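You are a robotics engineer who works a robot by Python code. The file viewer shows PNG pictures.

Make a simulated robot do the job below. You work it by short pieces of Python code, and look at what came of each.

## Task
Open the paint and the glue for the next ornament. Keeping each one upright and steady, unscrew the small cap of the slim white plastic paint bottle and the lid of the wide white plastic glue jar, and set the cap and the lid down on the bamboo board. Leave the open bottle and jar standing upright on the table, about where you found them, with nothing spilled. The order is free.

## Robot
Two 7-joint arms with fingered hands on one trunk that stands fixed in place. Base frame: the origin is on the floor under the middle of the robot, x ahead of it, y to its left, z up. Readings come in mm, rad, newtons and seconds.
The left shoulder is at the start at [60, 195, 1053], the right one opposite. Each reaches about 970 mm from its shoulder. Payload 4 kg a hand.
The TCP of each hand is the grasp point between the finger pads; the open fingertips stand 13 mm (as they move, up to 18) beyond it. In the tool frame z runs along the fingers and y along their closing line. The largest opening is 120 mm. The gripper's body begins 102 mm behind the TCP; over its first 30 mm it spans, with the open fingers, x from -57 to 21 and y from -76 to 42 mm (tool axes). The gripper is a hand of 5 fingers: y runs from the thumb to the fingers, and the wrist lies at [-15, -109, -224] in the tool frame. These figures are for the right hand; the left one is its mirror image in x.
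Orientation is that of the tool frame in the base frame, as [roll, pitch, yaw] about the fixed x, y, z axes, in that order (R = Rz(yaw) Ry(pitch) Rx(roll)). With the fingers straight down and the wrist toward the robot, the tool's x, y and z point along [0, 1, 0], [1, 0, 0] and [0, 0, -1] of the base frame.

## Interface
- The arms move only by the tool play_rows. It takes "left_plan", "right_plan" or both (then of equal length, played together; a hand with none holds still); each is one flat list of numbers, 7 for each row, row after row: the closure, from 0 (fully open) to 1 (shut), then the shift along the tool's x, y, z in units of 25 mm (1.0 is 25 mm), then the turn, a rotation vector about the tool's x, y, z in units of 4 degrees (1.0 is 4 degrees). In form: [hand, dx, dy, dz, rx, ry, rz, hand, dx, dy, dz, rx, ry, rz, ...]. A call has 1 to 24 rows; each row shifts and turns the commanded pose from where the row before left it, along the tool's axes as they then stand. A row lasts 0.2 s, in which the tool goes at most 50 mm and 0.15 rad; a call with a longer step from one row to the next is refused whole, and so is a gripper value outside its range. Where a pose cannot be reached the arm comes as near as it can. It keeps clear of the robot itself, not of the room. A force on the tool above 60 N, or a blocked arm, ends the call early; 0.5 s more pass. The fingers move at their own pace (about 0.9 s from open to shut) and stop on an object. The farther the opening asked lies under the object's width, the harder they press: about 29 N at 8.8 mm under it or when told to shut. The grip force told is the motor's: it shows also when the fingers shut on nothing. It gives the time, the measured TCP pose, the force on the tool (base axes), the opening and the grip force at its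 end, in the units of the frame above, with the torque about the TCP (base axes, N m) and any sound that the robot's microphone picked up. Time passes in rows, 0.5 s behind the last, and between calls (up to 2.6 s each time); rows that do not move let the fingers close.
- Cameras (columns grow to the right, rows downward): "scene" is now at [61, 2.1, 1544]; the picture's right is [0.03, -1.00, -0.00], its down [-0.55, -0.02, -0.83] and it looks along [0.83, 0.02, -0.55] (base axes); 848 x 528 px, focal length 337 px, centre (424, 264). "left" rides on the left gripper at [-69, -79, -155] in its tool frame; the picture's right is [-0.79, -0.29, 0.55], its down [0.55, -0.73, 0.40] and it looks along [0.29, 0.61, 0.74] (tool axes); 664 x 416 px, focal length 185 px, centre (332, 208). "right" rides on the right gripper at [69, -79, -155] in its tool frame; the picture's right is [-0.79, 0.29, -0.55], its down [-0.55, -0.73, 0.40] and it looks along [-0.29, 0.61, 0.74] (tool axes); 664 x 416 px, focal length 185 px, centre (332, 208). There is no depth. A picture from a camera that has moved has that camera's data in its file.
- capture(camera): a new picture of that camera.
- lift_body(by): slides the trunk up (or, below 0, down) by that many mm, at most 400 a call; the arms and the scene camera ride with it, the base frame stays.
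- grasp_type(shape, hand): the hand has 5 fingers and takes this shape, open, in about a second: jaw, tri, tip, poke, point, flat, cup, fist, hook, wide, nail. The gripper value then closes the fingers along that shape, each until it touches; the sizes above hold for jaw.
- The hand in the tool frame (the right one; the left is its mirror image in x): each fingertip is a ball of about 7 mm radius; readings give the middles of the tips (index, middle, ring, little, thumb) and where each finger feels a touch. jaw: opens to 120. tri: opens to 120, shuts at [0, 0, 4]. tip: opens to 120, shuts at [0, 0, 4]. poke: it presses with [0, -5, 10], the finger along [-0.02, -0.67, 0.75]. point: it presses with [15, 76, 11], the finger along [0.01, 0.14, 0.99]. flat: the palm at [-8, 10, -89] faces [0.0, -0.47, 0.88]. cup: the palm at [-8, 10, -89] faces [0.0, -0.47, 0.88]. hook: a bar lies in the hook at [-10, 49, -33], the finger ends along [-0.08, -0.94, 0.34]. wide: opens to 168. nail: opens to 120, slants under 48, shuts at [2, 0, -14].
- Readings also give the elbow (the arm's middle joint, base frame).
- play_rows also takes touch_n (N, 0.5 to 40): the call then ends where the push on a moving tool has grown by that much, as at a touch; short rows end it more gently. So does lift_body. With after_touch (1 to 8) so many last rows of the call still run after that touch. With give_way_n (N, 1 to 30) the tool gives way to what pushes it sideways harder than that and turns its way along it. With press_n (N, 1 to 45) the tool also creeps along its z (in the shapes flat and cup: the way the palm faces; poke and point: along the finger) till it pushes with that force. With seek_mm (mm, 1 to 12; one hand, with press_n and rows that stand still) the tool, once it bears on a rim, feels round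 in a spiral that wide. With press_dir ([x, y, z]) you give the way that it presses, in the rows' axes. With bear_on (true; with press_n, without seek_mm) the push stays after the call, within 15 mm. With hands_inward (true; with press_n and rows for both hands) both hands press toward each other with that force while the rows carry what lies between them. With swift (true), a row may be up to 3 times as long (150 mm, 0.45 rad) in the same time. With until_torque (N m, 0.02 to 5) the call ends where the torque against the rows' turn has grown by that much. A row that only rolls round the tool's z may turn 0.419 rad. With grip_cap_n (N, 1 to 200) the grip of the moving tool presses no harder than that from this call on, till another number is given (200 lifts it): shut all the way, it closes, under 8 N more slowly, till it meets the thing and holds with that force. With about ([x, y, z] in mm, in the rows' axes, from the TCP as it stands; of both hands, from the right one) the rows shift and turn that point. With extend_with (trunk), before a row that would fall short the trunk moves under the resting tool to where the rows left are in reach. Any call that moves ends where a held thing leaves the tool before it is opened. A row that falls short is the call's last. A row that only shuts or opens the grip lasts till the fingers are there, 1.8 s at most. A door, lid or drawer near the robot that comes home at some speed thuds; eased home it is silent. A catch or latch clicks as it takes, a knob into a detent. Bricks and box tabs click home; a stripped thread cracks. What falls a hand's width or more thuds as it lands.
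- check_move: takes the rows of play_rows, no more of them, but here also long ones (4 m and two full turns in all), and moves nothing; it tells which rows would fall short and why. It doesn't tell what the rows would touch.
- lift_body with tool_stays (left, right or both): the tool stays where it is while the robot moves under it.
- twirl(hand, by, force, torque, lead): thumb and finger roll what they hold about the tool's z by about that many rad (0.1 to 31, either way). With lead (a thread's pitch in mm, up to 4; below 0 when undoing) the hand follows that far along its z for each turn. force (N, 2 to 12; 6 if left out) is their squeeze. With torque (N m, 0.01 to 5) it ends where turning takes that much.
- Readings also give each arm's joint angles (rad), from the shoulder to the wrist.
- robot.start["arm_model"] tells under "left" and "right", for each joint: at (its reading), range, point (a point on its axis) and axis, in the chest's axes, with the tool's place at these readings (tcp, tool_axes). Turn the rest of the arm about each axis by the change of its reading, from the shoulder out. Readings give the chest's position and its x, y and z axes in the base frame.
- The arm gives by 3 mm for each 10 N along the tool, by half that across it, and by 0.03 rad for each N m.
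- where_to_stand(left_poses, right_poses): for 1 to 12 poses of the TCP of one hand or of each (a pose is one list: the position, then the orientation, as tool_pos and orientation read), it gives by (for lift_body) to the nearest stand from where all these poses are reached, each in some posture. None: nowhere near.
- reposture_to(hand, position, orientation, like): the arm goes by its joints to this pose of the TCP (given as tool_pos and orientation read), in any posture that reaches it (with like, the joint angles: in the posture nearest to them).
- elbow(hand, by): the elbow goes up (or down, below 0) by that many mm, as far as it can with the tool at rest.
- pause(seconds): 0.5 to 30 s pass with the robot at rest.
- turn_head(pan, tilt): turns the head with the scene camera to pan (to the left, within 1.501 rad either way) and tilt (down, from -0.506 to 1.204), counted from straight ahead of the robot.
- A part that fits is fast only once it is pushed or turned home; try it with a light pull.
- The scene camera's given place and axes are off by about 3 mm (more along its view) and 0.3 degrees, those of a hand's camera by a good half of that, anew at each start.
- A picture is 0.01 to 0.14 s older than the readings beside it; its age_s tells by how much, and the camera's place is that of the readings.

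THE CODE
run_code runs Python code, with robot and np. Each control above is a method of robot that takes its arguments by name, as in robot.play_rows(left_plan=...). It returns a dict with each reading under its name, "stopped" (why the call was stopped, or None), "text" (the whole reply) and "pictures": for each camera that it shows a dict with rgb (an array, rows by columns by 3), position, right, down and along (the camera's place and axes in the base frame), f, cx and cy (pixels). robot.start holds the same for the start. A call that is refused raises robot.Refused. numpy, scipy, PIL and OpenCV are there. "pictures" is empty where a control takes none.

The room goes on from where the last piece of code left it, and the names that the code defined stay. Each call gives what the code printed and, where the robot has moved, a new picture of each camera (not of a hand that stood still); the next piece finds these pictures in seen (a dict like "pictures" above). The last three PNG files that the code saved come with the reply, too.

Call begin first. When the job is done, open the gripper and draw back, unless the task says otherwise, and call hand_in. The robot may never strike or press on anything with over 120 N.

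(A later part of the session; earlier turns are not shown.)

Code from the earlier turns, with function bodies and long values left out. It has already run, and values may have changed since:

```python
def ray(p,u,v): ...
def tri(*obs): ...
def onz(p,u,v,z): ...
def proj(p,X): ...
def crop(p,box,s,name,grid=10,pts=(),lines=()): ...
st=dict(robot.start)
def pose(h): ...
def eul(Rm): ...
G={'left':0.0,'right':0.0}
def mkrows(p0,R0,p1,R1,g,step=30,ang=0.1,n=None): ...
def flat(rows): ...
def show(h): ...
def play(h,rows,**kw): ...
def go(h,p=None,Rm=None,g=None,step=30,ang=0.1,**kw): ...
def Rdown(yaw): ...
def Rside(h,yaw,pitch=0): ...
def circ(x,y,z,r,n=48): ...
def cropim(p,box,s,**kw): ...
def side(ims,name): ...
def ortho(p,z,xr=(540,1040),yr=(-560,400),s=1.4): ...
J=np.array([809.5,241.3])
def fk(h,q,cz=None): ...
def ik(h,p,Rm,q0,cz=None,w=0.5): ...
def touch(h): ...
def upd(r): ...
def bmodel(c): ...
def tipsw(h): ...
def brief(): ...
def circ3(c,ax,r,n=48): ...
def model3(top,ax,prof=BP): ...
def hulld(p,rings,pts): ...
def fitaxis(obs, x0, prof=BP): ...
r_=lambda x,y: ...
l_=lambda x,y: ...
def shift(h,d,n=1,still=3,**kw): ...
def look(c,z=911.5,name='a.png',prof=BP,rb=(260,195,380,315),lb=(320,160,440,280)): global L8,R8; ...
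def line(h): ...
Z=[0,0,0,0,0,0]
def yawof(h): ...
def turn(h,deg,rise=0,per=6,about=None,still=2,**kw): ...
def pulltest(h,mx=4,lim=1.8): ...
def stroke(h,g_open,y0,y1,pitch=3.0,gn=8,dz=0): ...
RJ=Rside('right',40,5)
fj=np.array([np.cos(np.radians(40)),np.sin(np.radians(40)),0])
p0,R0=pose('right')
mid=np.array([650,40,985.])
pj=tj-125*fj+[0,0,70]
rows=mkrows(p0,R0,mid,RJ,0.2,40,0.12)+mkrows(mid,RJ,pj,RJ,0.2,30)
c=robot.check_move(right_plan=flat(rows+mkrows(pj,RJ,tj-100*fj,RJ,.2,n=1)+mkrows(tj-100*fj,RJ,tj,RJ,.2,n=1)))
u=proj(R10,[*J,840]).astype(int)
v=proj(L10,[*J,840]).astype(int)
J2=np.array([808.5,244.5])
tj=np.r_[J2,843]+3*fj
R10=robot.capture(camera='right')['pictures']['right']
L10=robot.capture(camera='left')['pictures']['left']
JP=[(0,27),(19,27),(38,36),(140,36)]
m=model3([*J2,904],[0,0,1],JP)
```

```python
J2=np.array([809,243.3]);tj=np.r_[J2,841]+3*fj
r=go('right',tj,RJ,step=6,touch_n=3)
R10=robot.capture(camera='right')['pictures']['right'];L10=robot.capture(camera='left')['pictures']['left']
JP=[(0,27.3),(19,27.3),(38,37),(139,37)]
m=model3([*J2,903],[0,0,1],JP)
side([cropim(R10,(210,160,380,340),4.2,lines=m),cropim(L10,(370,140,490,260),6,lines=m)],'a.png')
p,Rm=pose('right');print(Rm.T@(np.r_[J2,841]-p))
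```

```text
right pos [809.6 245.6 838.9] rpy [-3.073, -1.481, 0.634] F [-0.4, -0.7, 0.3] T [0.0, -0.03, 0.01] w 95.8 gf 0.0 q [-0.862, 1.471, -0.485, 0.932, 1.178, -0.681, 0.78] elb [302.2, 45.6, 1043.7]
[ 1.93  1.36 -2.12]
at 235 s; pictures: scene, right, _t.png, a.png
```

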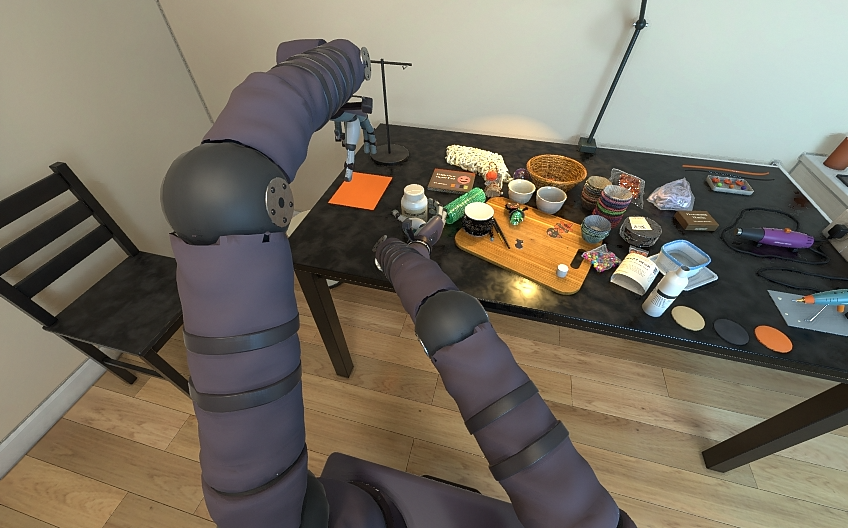

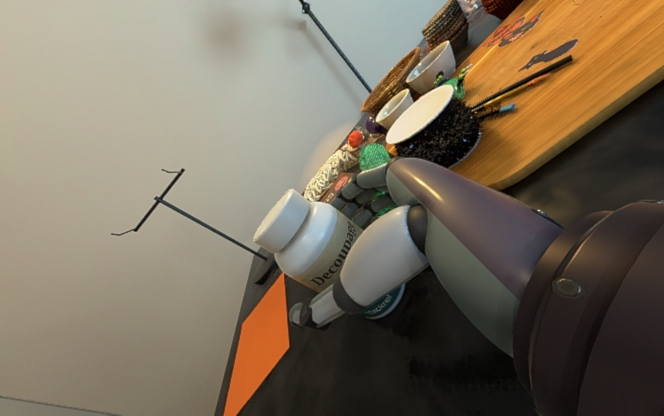

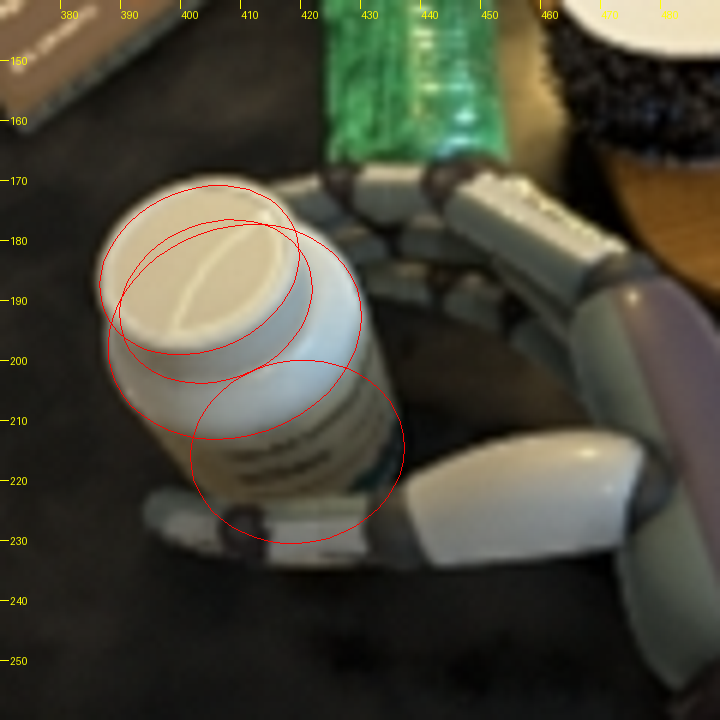

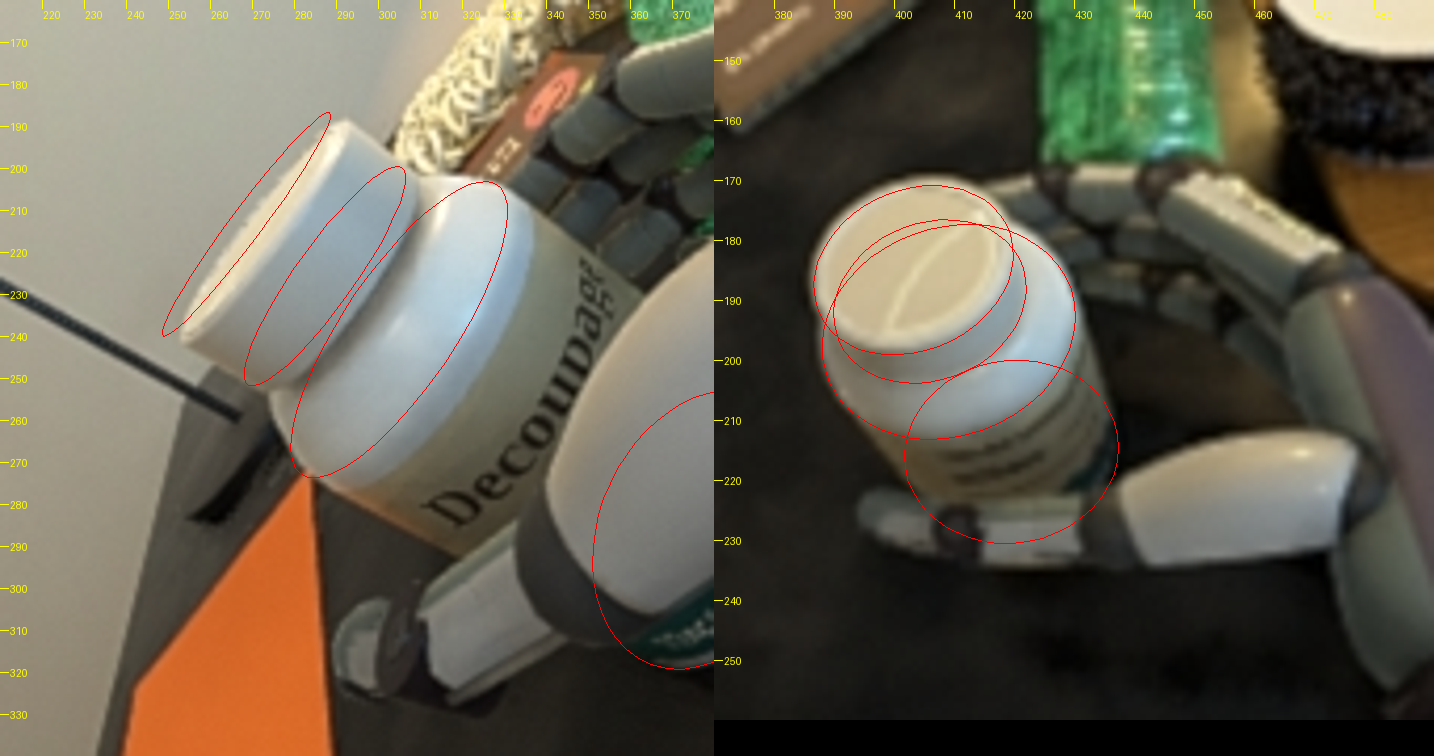

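```python
play('right',[[0.2,0,0.04,0.06,0,0,0],[0.28,*Z]])
r=play('right',[[1,*Z]]*4,grip_cap_n=4);line('right');touch('right')
r=play('right',[[1,*Z]]*4,grip_cap_n=12);line('right');touch('right')
r=play('right',[[1,*Z]]*5,grip_cap_n=29);line('right');touch('right')
for i in range(6):
    if st['right_mean force'][2]>5:break
    shift('right',[0,0,-0.8]);print(st['right_tool_pos'],st['right_mean force'],st['right_wrist_torque'])
touch('right')
R10=robot.capture(camera='right')['pictures']['right'];L10=robot.capture(camera='left')['pictures']['left']
side([cropim(R10,(210,160,380,340),4.2,lines=m),cropim(L10,(370,140,490,260),6,lines=m)],'a.png')
```

```text
r z 838.6 yaw -53.7 F [0.56, -0.48, -0.01] Tz -0.03 | hold F [-0.09, 0.09, -0.09] T [0.02, 0.0, -0.01] w 68.5 3.9 tips [5.6, 41.4, 4.8] [-10.8, 41.3, 4.2] [0.6, -41.9, 4.4]
right tips [[5.6, 41.4, 4.8], [-10.8, 41.3, 4.2], [-27.1, 42.2, -0.7], [-43.5, 38.7, -14.7], [0.6, -41.9, 4.4]] touch [[6.0, 36.4, 3.4], [-10.7, 35.4, 5.8], None, None, [0.1, -36.0, 3.1]] meanF [0.56, -0.48, -0.01]
r z 838.7 yaw -52.6 F [0.36, -0.36, 0.32] Tz 0.03 | hold F [-0.04, -0.12, 0.06] T [0.03, 0.0, -0.01] w 66.3 12.0 tips [6.8, 39.4, 4.6] [-10.8, 41.0, 5.0] [0.6, -41.9, 4.4]
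right tips [[6.8, 39.4, 4.6], [-10.8, 41.0, 5.0], [-26.7, 41.2, -0.5], [-43.5, 38.7, -14.7], [0.6, -41.9, 4.4]] touch [[4.8, 36.2, 3.4], [-11.2, 35.9, 4.9], [-27.9, 36.2, -0.4], None, [-0.1, -37.2, 3.8]] meanF [0.36, -0.36, 0.32]
r z 838.8 yaw -52.5 F [0.92, 0.23, 0.2] Tz 0.06 | hold F [0.31, 0.1, -0.17] T [0.0, -0.03, 0.0] w 63.2 28.7 tips [6.8, 39.4, 4.6] [-10.8, 41.0, 5.0] [0.3, -40.3, 4.0]
right tips [[6.8, 39.4, 4.6], [-10.8, 41.0, 5.0], [-28.1, 40.9, 0.6], [-42.0, 37.1, -15.0], [0.3, -40.3, 4.0]] touch [[4.5, 36.3, 3.1], [-11.1, 35.7, 3.5], [-27.7, 35.6, -0.1], [-41.8, 32.5, -12.8], [0.0, -35.9, 4.3]] meanF [0.92, 0.23, 0.2]
[812.5, 246.0, 838.8] [1.4, 0.27, 0.68] [-0.12, -0.06, 0.04]
[812.5, 246.0, 838.7] [1.52, 0.28, 0.98] [-0.13, -0.07, 0.03]
[812.3, 246.0, 838.6] [1.83, 0.86, 2.76] [-0.13, -0.12, 0.06]
[812.1, 246.1, 838.2] [2.23, 1.16, 3.84] [-0.16, -0.07, 0.04]
[812.3, 244.6, 838.3] [0.11, 0.56, 4.61] [-0.14, -0.06, 0.02]
[812.4, 244.7, 838.1] [-0.96, -0.18, 5.53] [-0.14, -0.02, 0.03]
right tips [[6.8, 39.4, 4.6], [-10.4, 41.7, 4.3], [-27.0, 41.4, -0.1], [-42.2, 36.9, -14.2], [1.4, -39.5, 4.3]] touch [[5.7, 35.0, 3.2], [-10.1, 37.0, 4.2], [-26.8, 36.2, 0.1], [-41.9, 33.4, -12.9], [1.0, -36.0, 4.3]] meanF [-0.96, -0.18, 5.53]
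at 245 s; pictures: scene, right, _t.png, a.png
```

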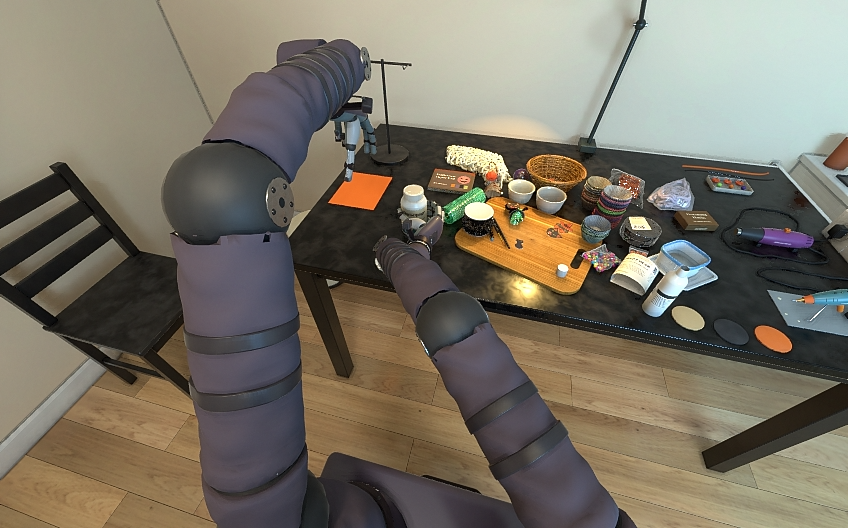

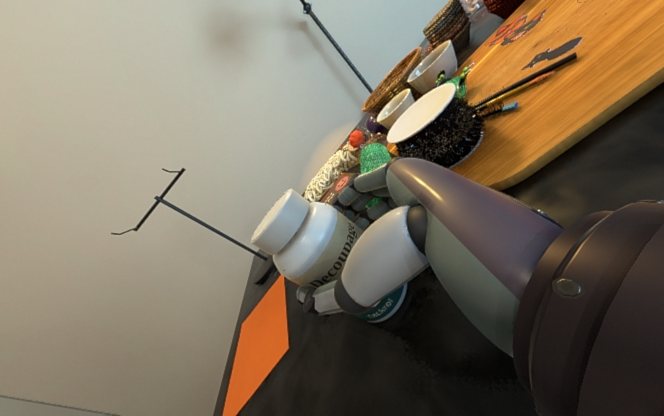

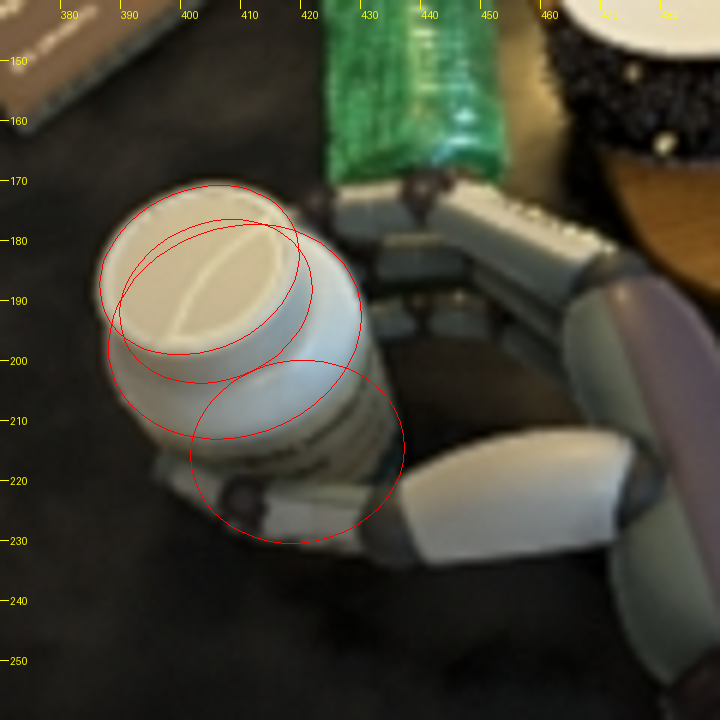

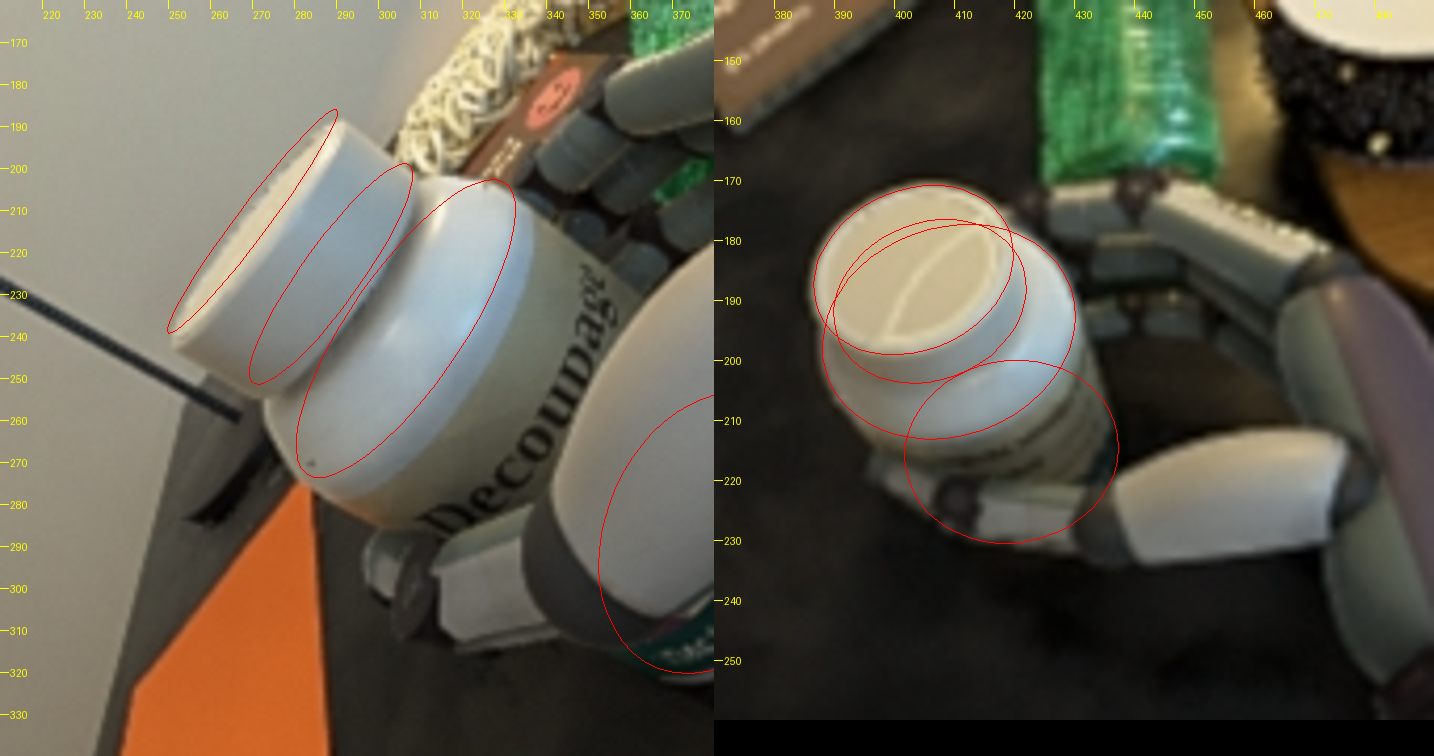

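```python
C=np.array([809,243.5])
go('left',np.r_[C,985],Rdown(-10),g=0.33,step=25)
go('left',np.r_[C,935],Rdown(-25),step=12)
p,Rm=pose('left')
c=robot.check_move(left_plan=flat(mkrows(p,Rm,np.r_[C,897],Rdown(-25),.33,n=2)+[[.33,0,0,0,0,0,-1.25]]*16));print(c['text'])
look(C,903,prof=JP,rb=(210,130,340,260),lb=(300,195,430,325))
```

```text
left pos [808.8 243.  983.4] rpy [-3.14, 0.0, 1.397] F [0.9, 0.3, 0.2] T [0.03, -0.03, -0.01] w 80.1 gf 0.0 q [-0.241, 0.881, -0.358, 0.661, 0.045, 0.997, -0.206] elb [348.9, 208.6, 1157.9]
left pos [807.8 243.3 935. ] rpy [3.14, -0.004, 1.133] F [-0.2, 0.1, 0.4] T [0.01, -0.01, -0.02] w 80.1 gf 0.0 q [-0.126, 0.904, -0.202, 0.665, 0.115, 1.0, -0.532] elb [358.6, 230.7, 1141.3]
every row is in reach
left fingertips at the last pose, as now bent (base frame): [[844.0, 277.0, 893.0], [829.0, 288.0, 893.0], [784.0, 250.0, 964.0], [773.0, 256.0, 971.0], [783.0, 204.0, 895.0]]
at 249 s; pictures: scene, left, _t.png, a.png
```

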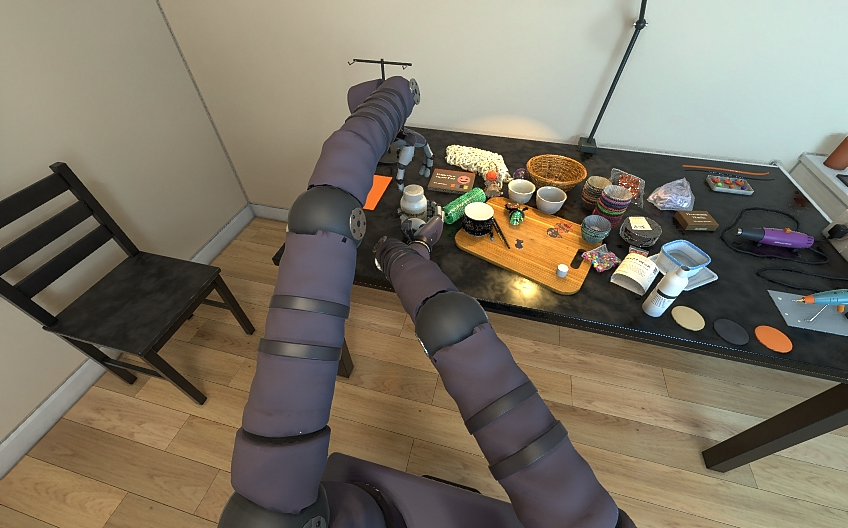

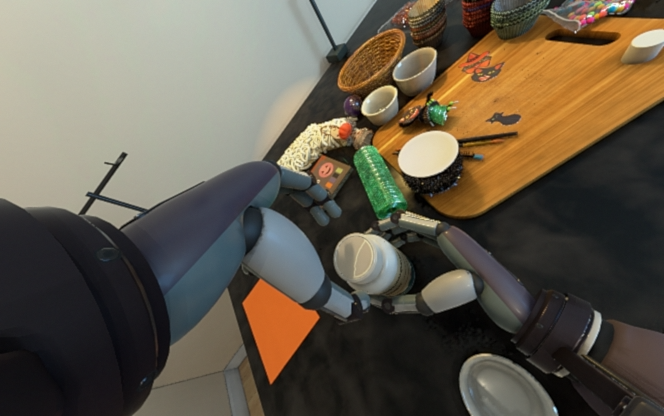

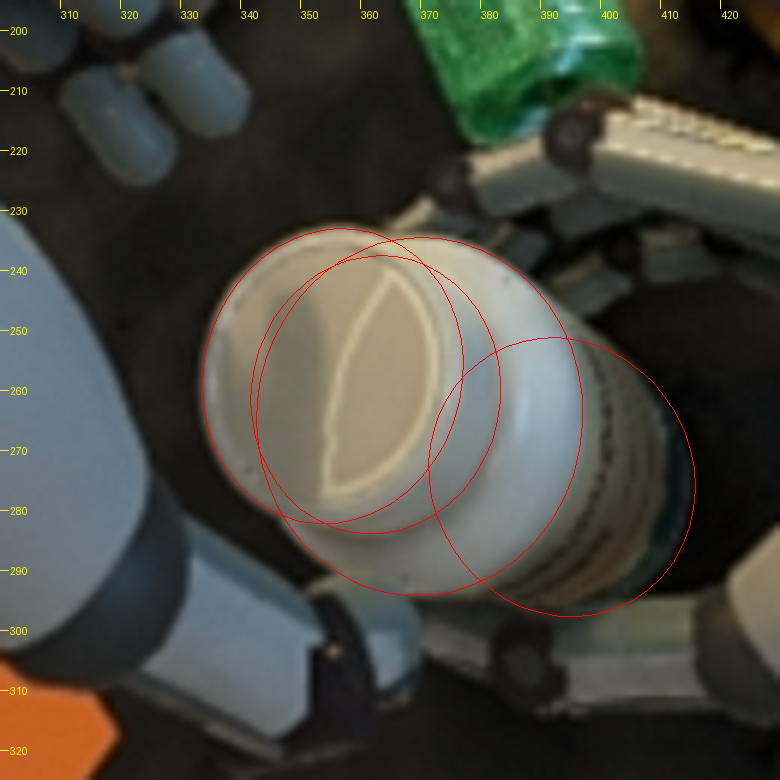

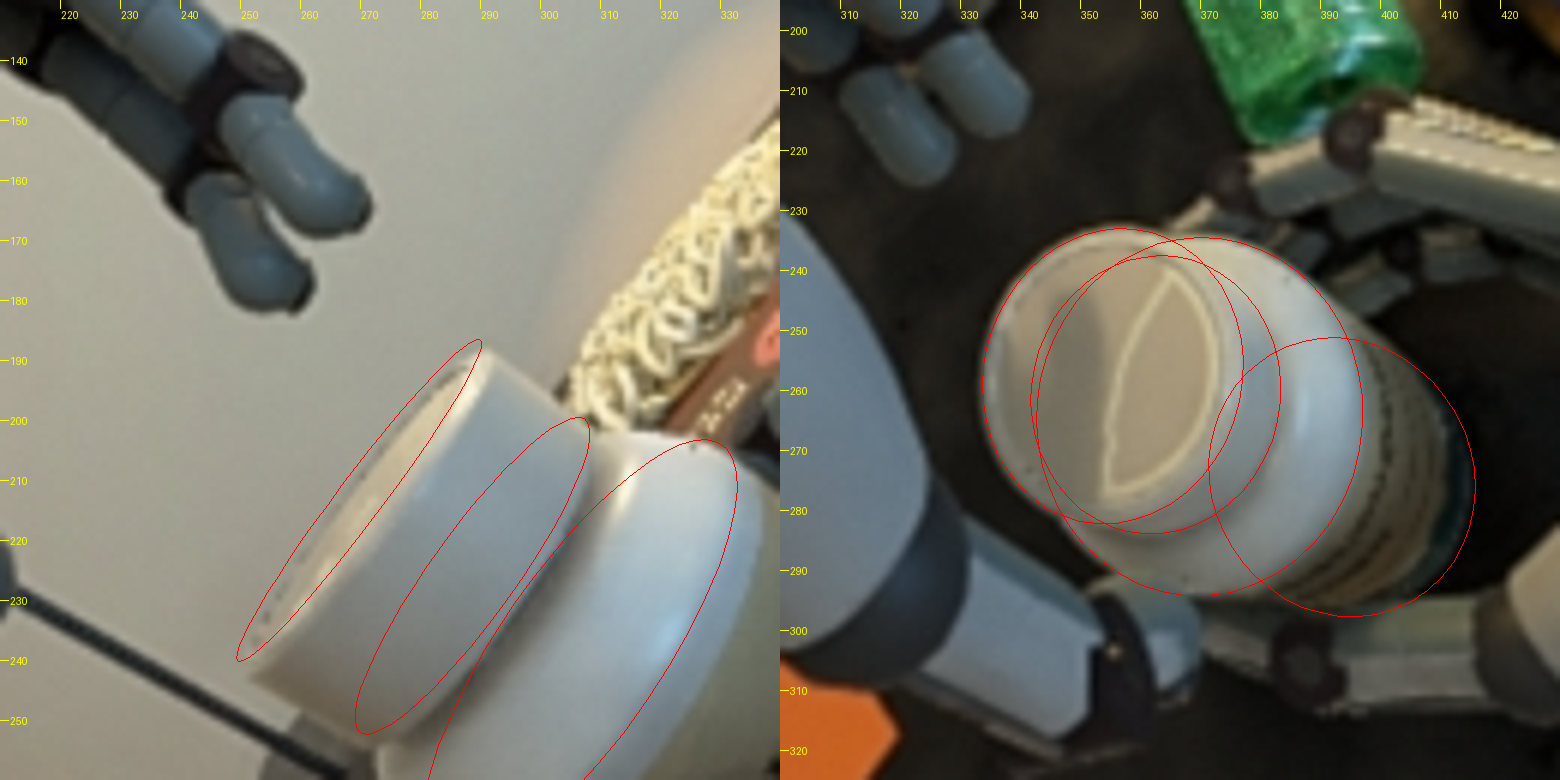

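```python
go('left',np.r_[C,897],Rdown(-25),step=6,touch_n=3)
play('left',[[0.42,*Z]])
r=play('left',[[1,*Z]]*4,grip_cap_n=4);line('left');touch('left')
r=play('left',[[1,*Z]]*4,grip_cap_n=12);line('left');touch('left')
r=play('left',[[1,*Z]]*5,grip_cap_n=29);line('left');touch('left')
look(C,902,prof=JP,rb=(220,160,350,290),lb=(285,195,415,325))
```

```text
left pos [808.4 243.8 897.5] rpy [3.14, -0.004, 1.133] F [-0.4, 0.1, 0.1] T [0.02, 0.0, -0.01] w 80.1 gf 0.1 q [-0.113, 0.908, -0.204, 0.759, 0.134, 0.906, -0.562] elb [358.9, 234.3, 1138.8]
l z 897.6 yaw -25.1 F [0.15, -0.17, 0.15] Tz 0.01 | hold F [-0.01, 0.37, 5.27] T [-0.04, -0.01, 0.03] w 52.3 4.0 tips [-9.2, 32.6, 5.6] [9.0, 33.4, 3.6] [-0.3, -31.3, 3.6]
left tips [[-9.2, 32.6, 5.6], [9.0, 33.4, 3.6], [23.9, -8.1, -74.5], [36.9, -8.4, -80.4], [-0.3, -31.3, 3.6]] touch [[-6.5, 28.3, 4.8], [6.9, 29.1, 3.7], None, None, [-0.5, -25.4, 3.3]] meanF [0.15, -0.17, 0.15]
l z 897.4 yaw -25.1 F [0.07, 0.04, 0.13] Tz -0.04 | hold F [-0.43, 0.23, 4.91] T [-0.05, 0.05, 0.01] w 51.0 11.9 tips [-9.7, 32.7, 4.3] [8.9, 33.0, 3.6] [0.1, -30.7, 4.0]
left tips [[-9.7, 32.7, 4.3], [8.9, 33.0, 3.6], [24.3, -6.5, -76.8], [38.1, -6.9, -82.8], [0.1, -30.7, 4.0]] touch [[-7.0, 27.4, 4.1], [6.8, 28.7, 3.5], None, None, [-1.2, -26.1, 2.6]] meanF [0.07, 0.04, 0.13]
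l z 897.3 yaw -25.1 F [-0.44, 0.23, -0.11] Tz -0.05 | hold F [-0.34, 0.09, 4.65] T [-0.06, 0.04, 0.01] w 44.5 28.4 tips [-9.0, 32.2, 4.5] [8.9, 33.0, 3.6] [0.5, -30.8, 4.7]
left tips [[-9.0, 32.2, 4.5], [8.9, 33.0, 3.6], [24.3, -6.5, -76.8], [38.4, -6.5, -84.1], [0.5, -30.8, 4.7]] touch [[-7.0, 27.8, 4.1], [8.0, 29.2, 4.3], None, None, [-0.8, -24.7, 2.9]] meanF [-0.44, 0.23, -0.11]
at 257 s; pictures: scene, left, _t.png, a.png
```

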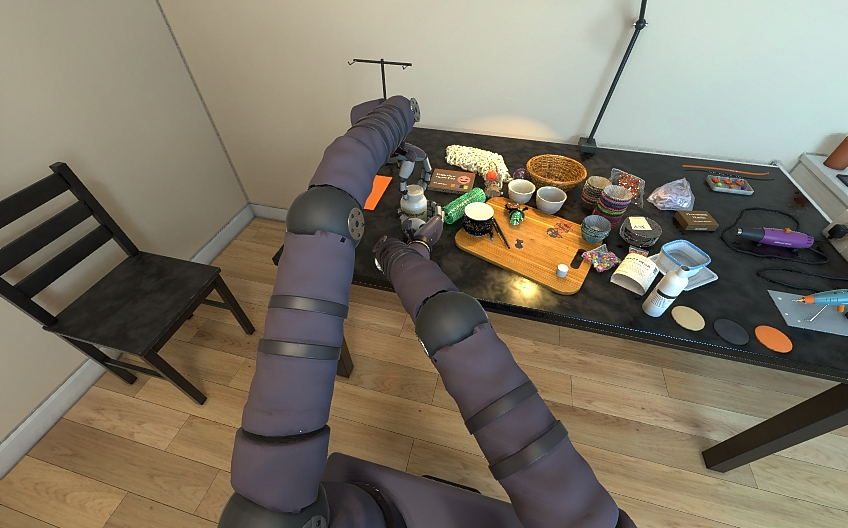

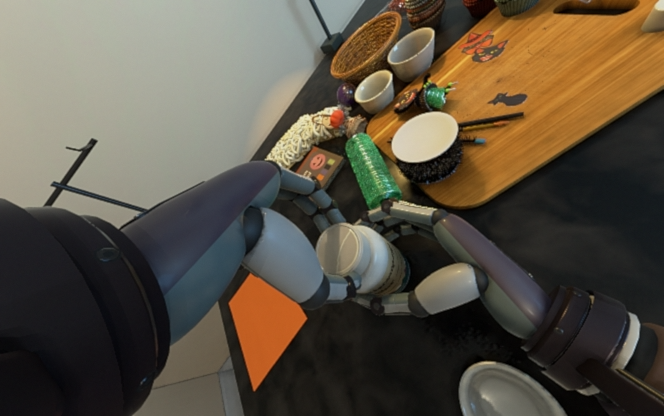

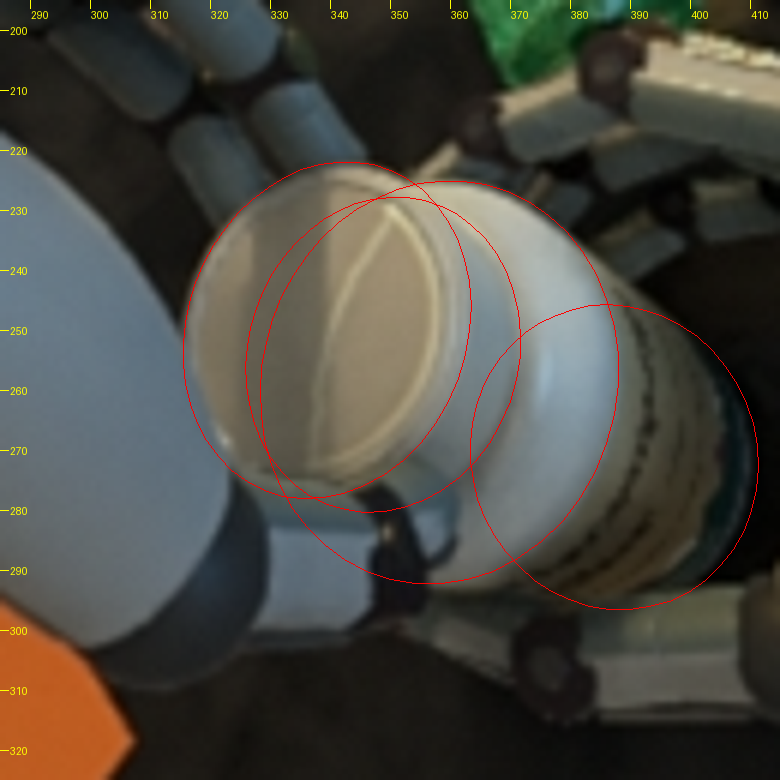

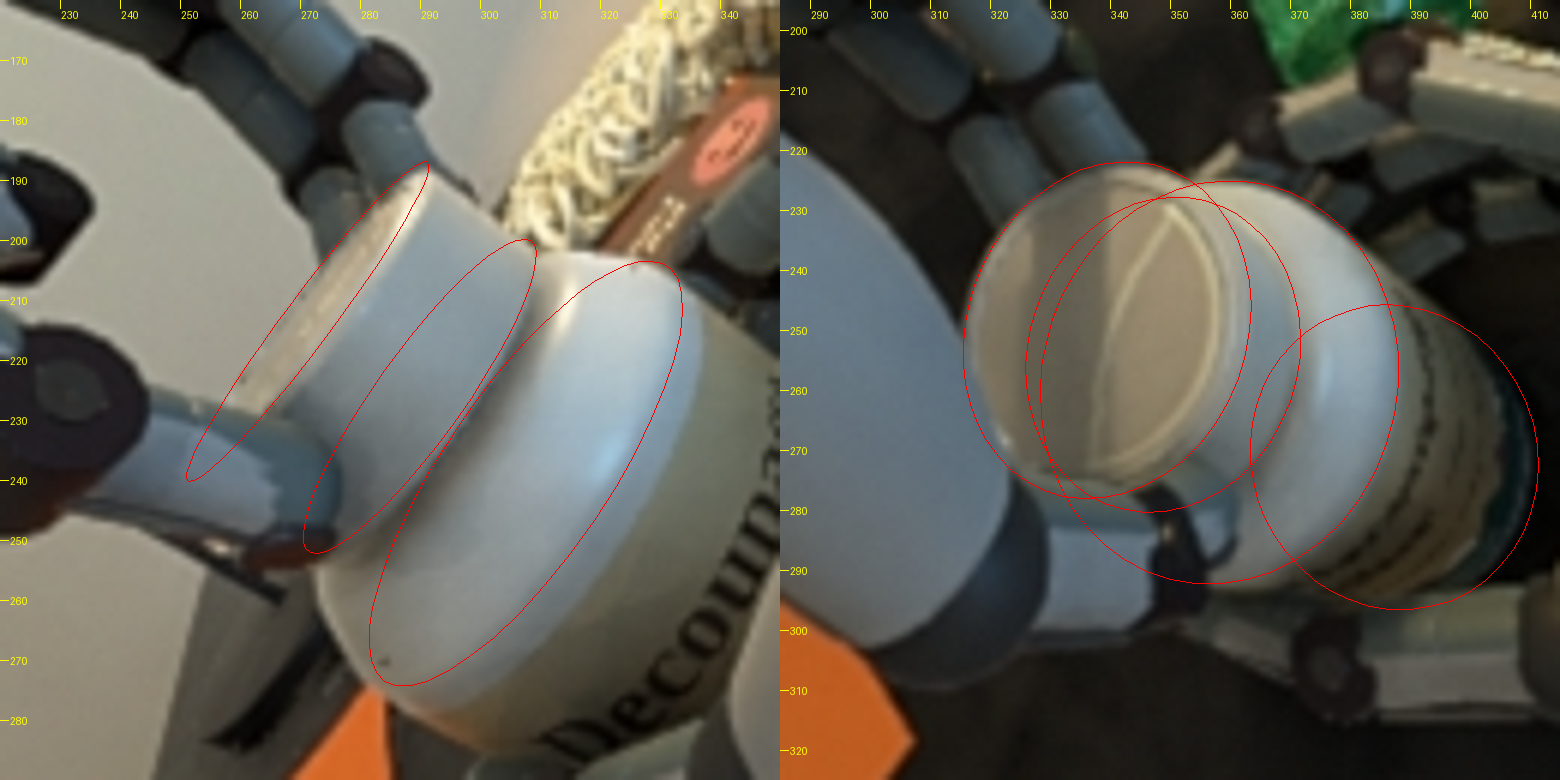

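```python
def crack(n):
    peak=0
    for i in range(n):
        r=turn('left',4,0,per=2,about=[0.3,1.5,0]);line('left');print('    R',st['right_fingertips'][0],st['right_fingertips'][4],st['right_grip_width'])
        tp=st['left_fingertips'];tz=abs(st['left_wrist_torque'][2]);peak=max(peak,tz)
        if r['stopped'] or abs(tp[4][0])>10 or st['left_grip_width']<38 or np.linalg.norm(st['left_mean force'][:2])>7 or st['right_grip_width']<57:print('guard');break
        if peak>0.4 and tz<0.15:print('loose');break
crack(6)
touch('left');touch('right')
look(C,902,prof=JP,rb=(220,160,350,290),lb=(285,195,415,325))
```

```text
l z 897.7 yaw -21.6 F [-2.01, -0.65, 0.04] Tz -0.21 | hold F [0.48, -0.15, 4.55] T [-0.05, 0.01, 0.2] w 43.7 29.2 tips [-9.2, 30.8, 4.8] [8.9, 33.0, 3.6] [1.1, -30.3, 3.7]
    R [6.8, 39.4, 4.6] [1.4, -39.5, 4.3] 62.5
l z 897.7 yaw -18.1 F [-1.45, -0.96, 0.27] Tz -0.46 | hold F [1.33, -0.36, 4.99] T [-0.03, -0.04, 0.44] w 43.7 28.9 tips [-10.6, 32.1, 4.6] [8.3, 32.6, 5.8] [2.5, -30.2, 3.6]
    R [6.8, 39.4, 4.6] [0.6, -39.7, 3.9] 62.5
l z 897.7 yaw -14.5 F [0.18, -1.64, -0.38] Tz -0.74 | hold F [1.44, 0.74, 5.41] T [-0.02, -0.05, 0.68] w 42.9 29.0 tips [-9.0, 30.6, 5.4] [7.5, 33.8, 5.1] [2.5, -30.2, 3.6]
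    R [6.8, 40.0, 5.0] [1.6, -40.1, 4.2] 62.4
l z 897.9 yaw -10.7 F [-0.29, -2.47, -0.26] Tz -0.83 | hold F [1.8, 0.87, 4.86] T [-0.04, -0.05, 0.77] w 42.3 28.8 tips [-8.6, 31.0, 4.3] [9.0, 32.5, 5.8] [0.5, -29.4, 3.7]
    R [6.6, 40.7, 5.4] [1.6, -40.1, 4.2] 62.4
l z 897.8 yaw -6.7 F [1.12, -3.0, -0.28] Tz -0.95 | hold F [0.87, 1.49, 5.21] T [-0.01, -0.09, 0.86] w 42.6 29.3 tips [-8.8, 30.2, 4.5] [9.0, 32.5, 5.8] [0.5, -29.4, 3.7]
    R [6.6, 40.7, 5.4] [1.6, -40.1, 4.2] 62.4
l z 898.1 yaw -2.7 F [0.49, -2.99, -0.07] Tz -0.98 | hold F [0.92, 2.12, 4.79] T [-0.04, -0.12, 0.91] w 42.6 28.2 tips [-8.8, 30.2, 4.5] [9.0, 32.5, 5.8] [0.5, -29.4, 3.7]
    R [6.6, 40.7, 5.4] [-0.2, -40.1, 4.2] 62.4
left tips [[-8.8, 30.2, 4.5], [9.0, 32.5, 5.8], [24.3, -6.5, -76.8], [38.4, -6.5, -84.1], [0.5, -29.4, 3.7]] touch [[-7.0, 26.4, 4.3], [7.6, 29.1, 4.5], None, None, [1.1, -24.6, 2.8]] meanF [0.49, -2.99, -0.07]
right tips [[6.6, 40.7, 5.4], [-10.4, 41.7, 4.3], [-27.0, 41.1, 0.0], [-41.3, 38.6, -15.3], [-0.2, -40.1, 4.2]] touch [[6.9, 36.9, 5.4], [-9.9, 36.8, 6.1], [-26.8, 37.0, 0.0], [-41.8, 34.1, -13.7], [0.3, -35.4, 4.0]] meanF [0.92, 2.12, 4.79]
at 263 s; pictures: scene, left, _t.png, a.png
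```

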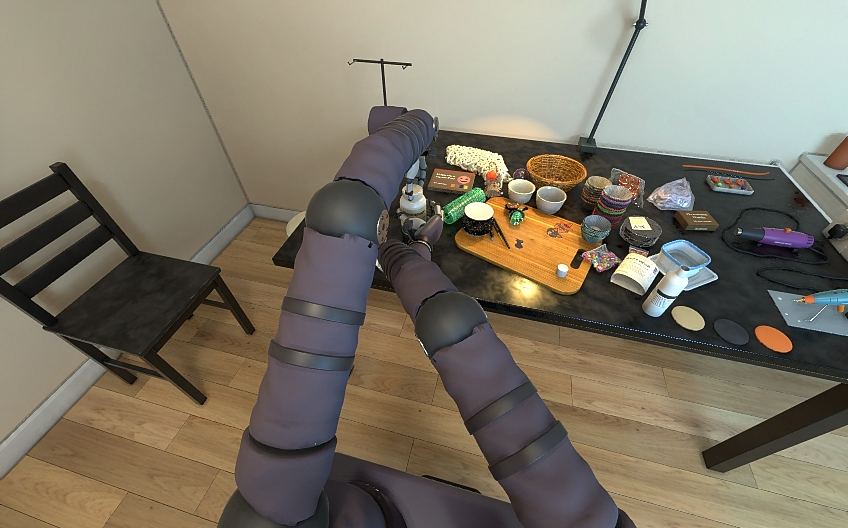

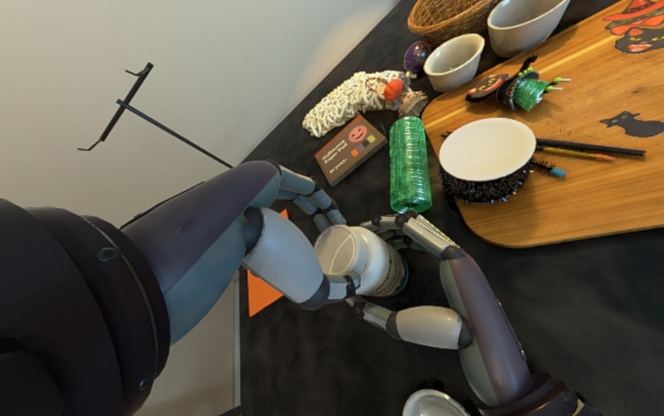

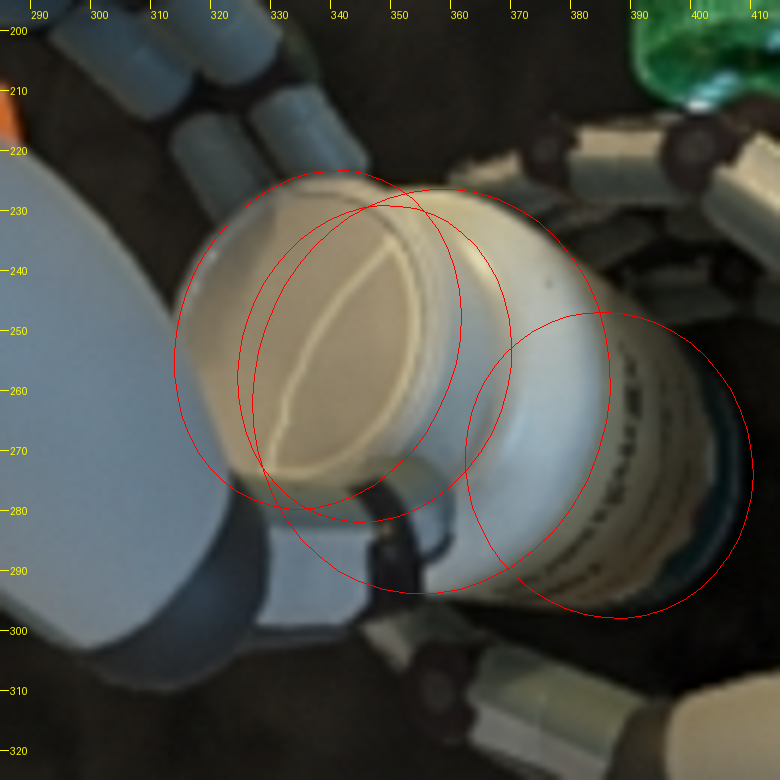

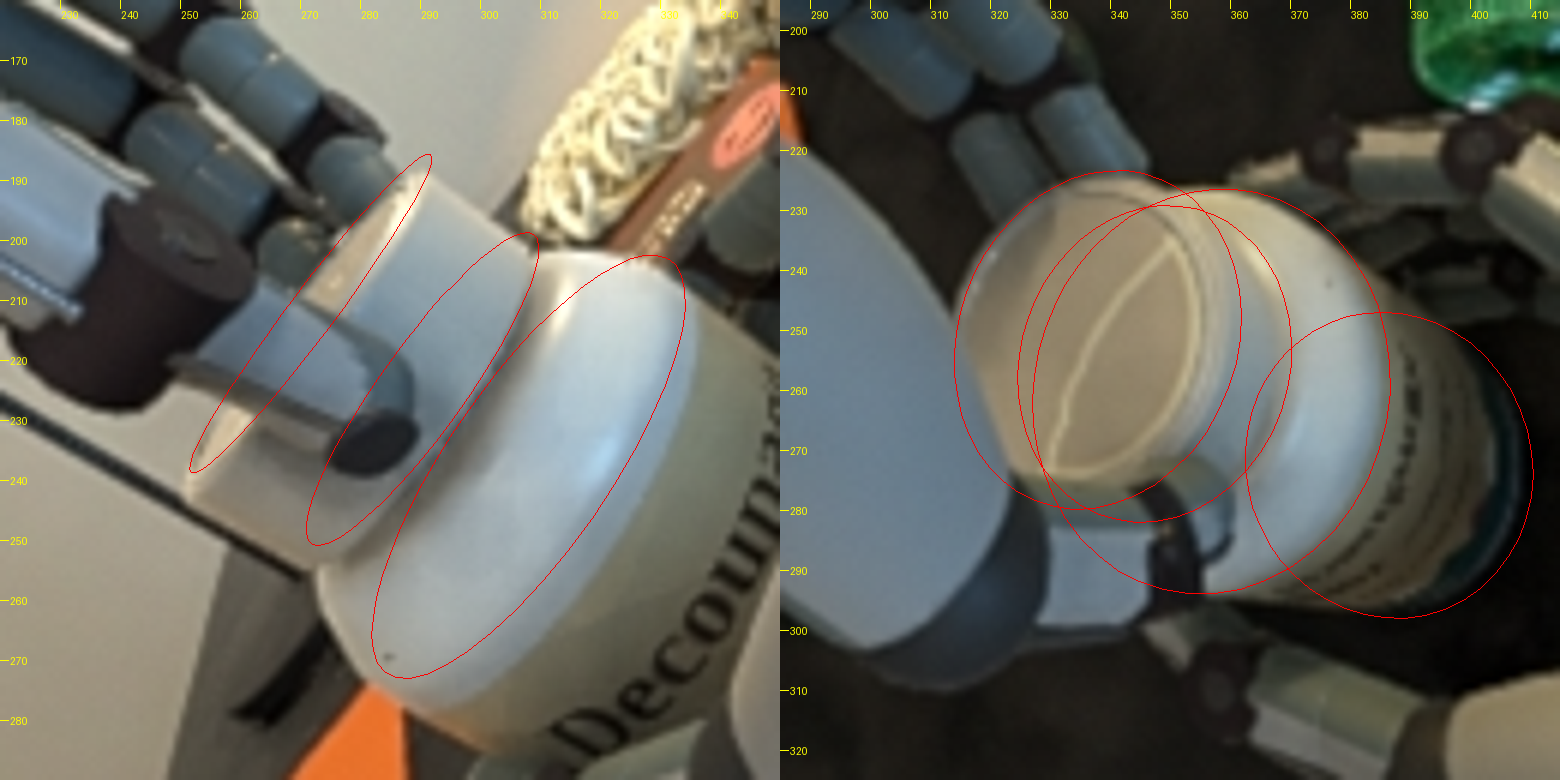

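```python
crack(7)
touch('left');touch('right')
look(C,902,prof=JP,rb=(220,160,350,290),lb=(285,195,415,325))
```

```text
l z 898.1 yaw 2.5 F [2.87, -1.08, 0.3] Tz -0.06 | hold F [-1.46, 0.94, 6.0] T [-0.13, -0.07, 0.09] w 42.1 29.4 tips [-6.4, 31.7, 4.3] [11.2, 29.6, 3.2] [-16.5, -28.2, 2.5]
    R [6.3, 40.3, 5.0] [1.0, -39.9, 4.0] 62.1
guard
left tips [[-6.4, 31.7, 4.3], [11.2, 29.6, 3.2], [24.3, -6.5, -76.8], [38.4, -6.5, -84.1], [-16.5, -28.2, 2.5]] touch [[-6.3, 28.3, 4.3], [8.9, 25.1, 4.2], None, None, [-12.8, -24.0, 2.3]] meanF [2.87, -1.08, 0.3]
right tips [[6.3, 40.3, 5.0], [-10.4, 41.7, 4.3], [-27.0, 41.1, 0.0], [-41.8, 37.3, -15.1], [1.0, -39.9, 4.0]] touch [[6.5, 37.0, 3.8], [-10.4, 36.1, 5.7], [-27.3, 35.7, -0.2], [-42.3, 32.8, -13.0], [0.9, -35.1, 4.3]] meanF [-1.46, 0.94, 6.0]
at 265 s; pictures: scene, left, _t.png, a.png
```

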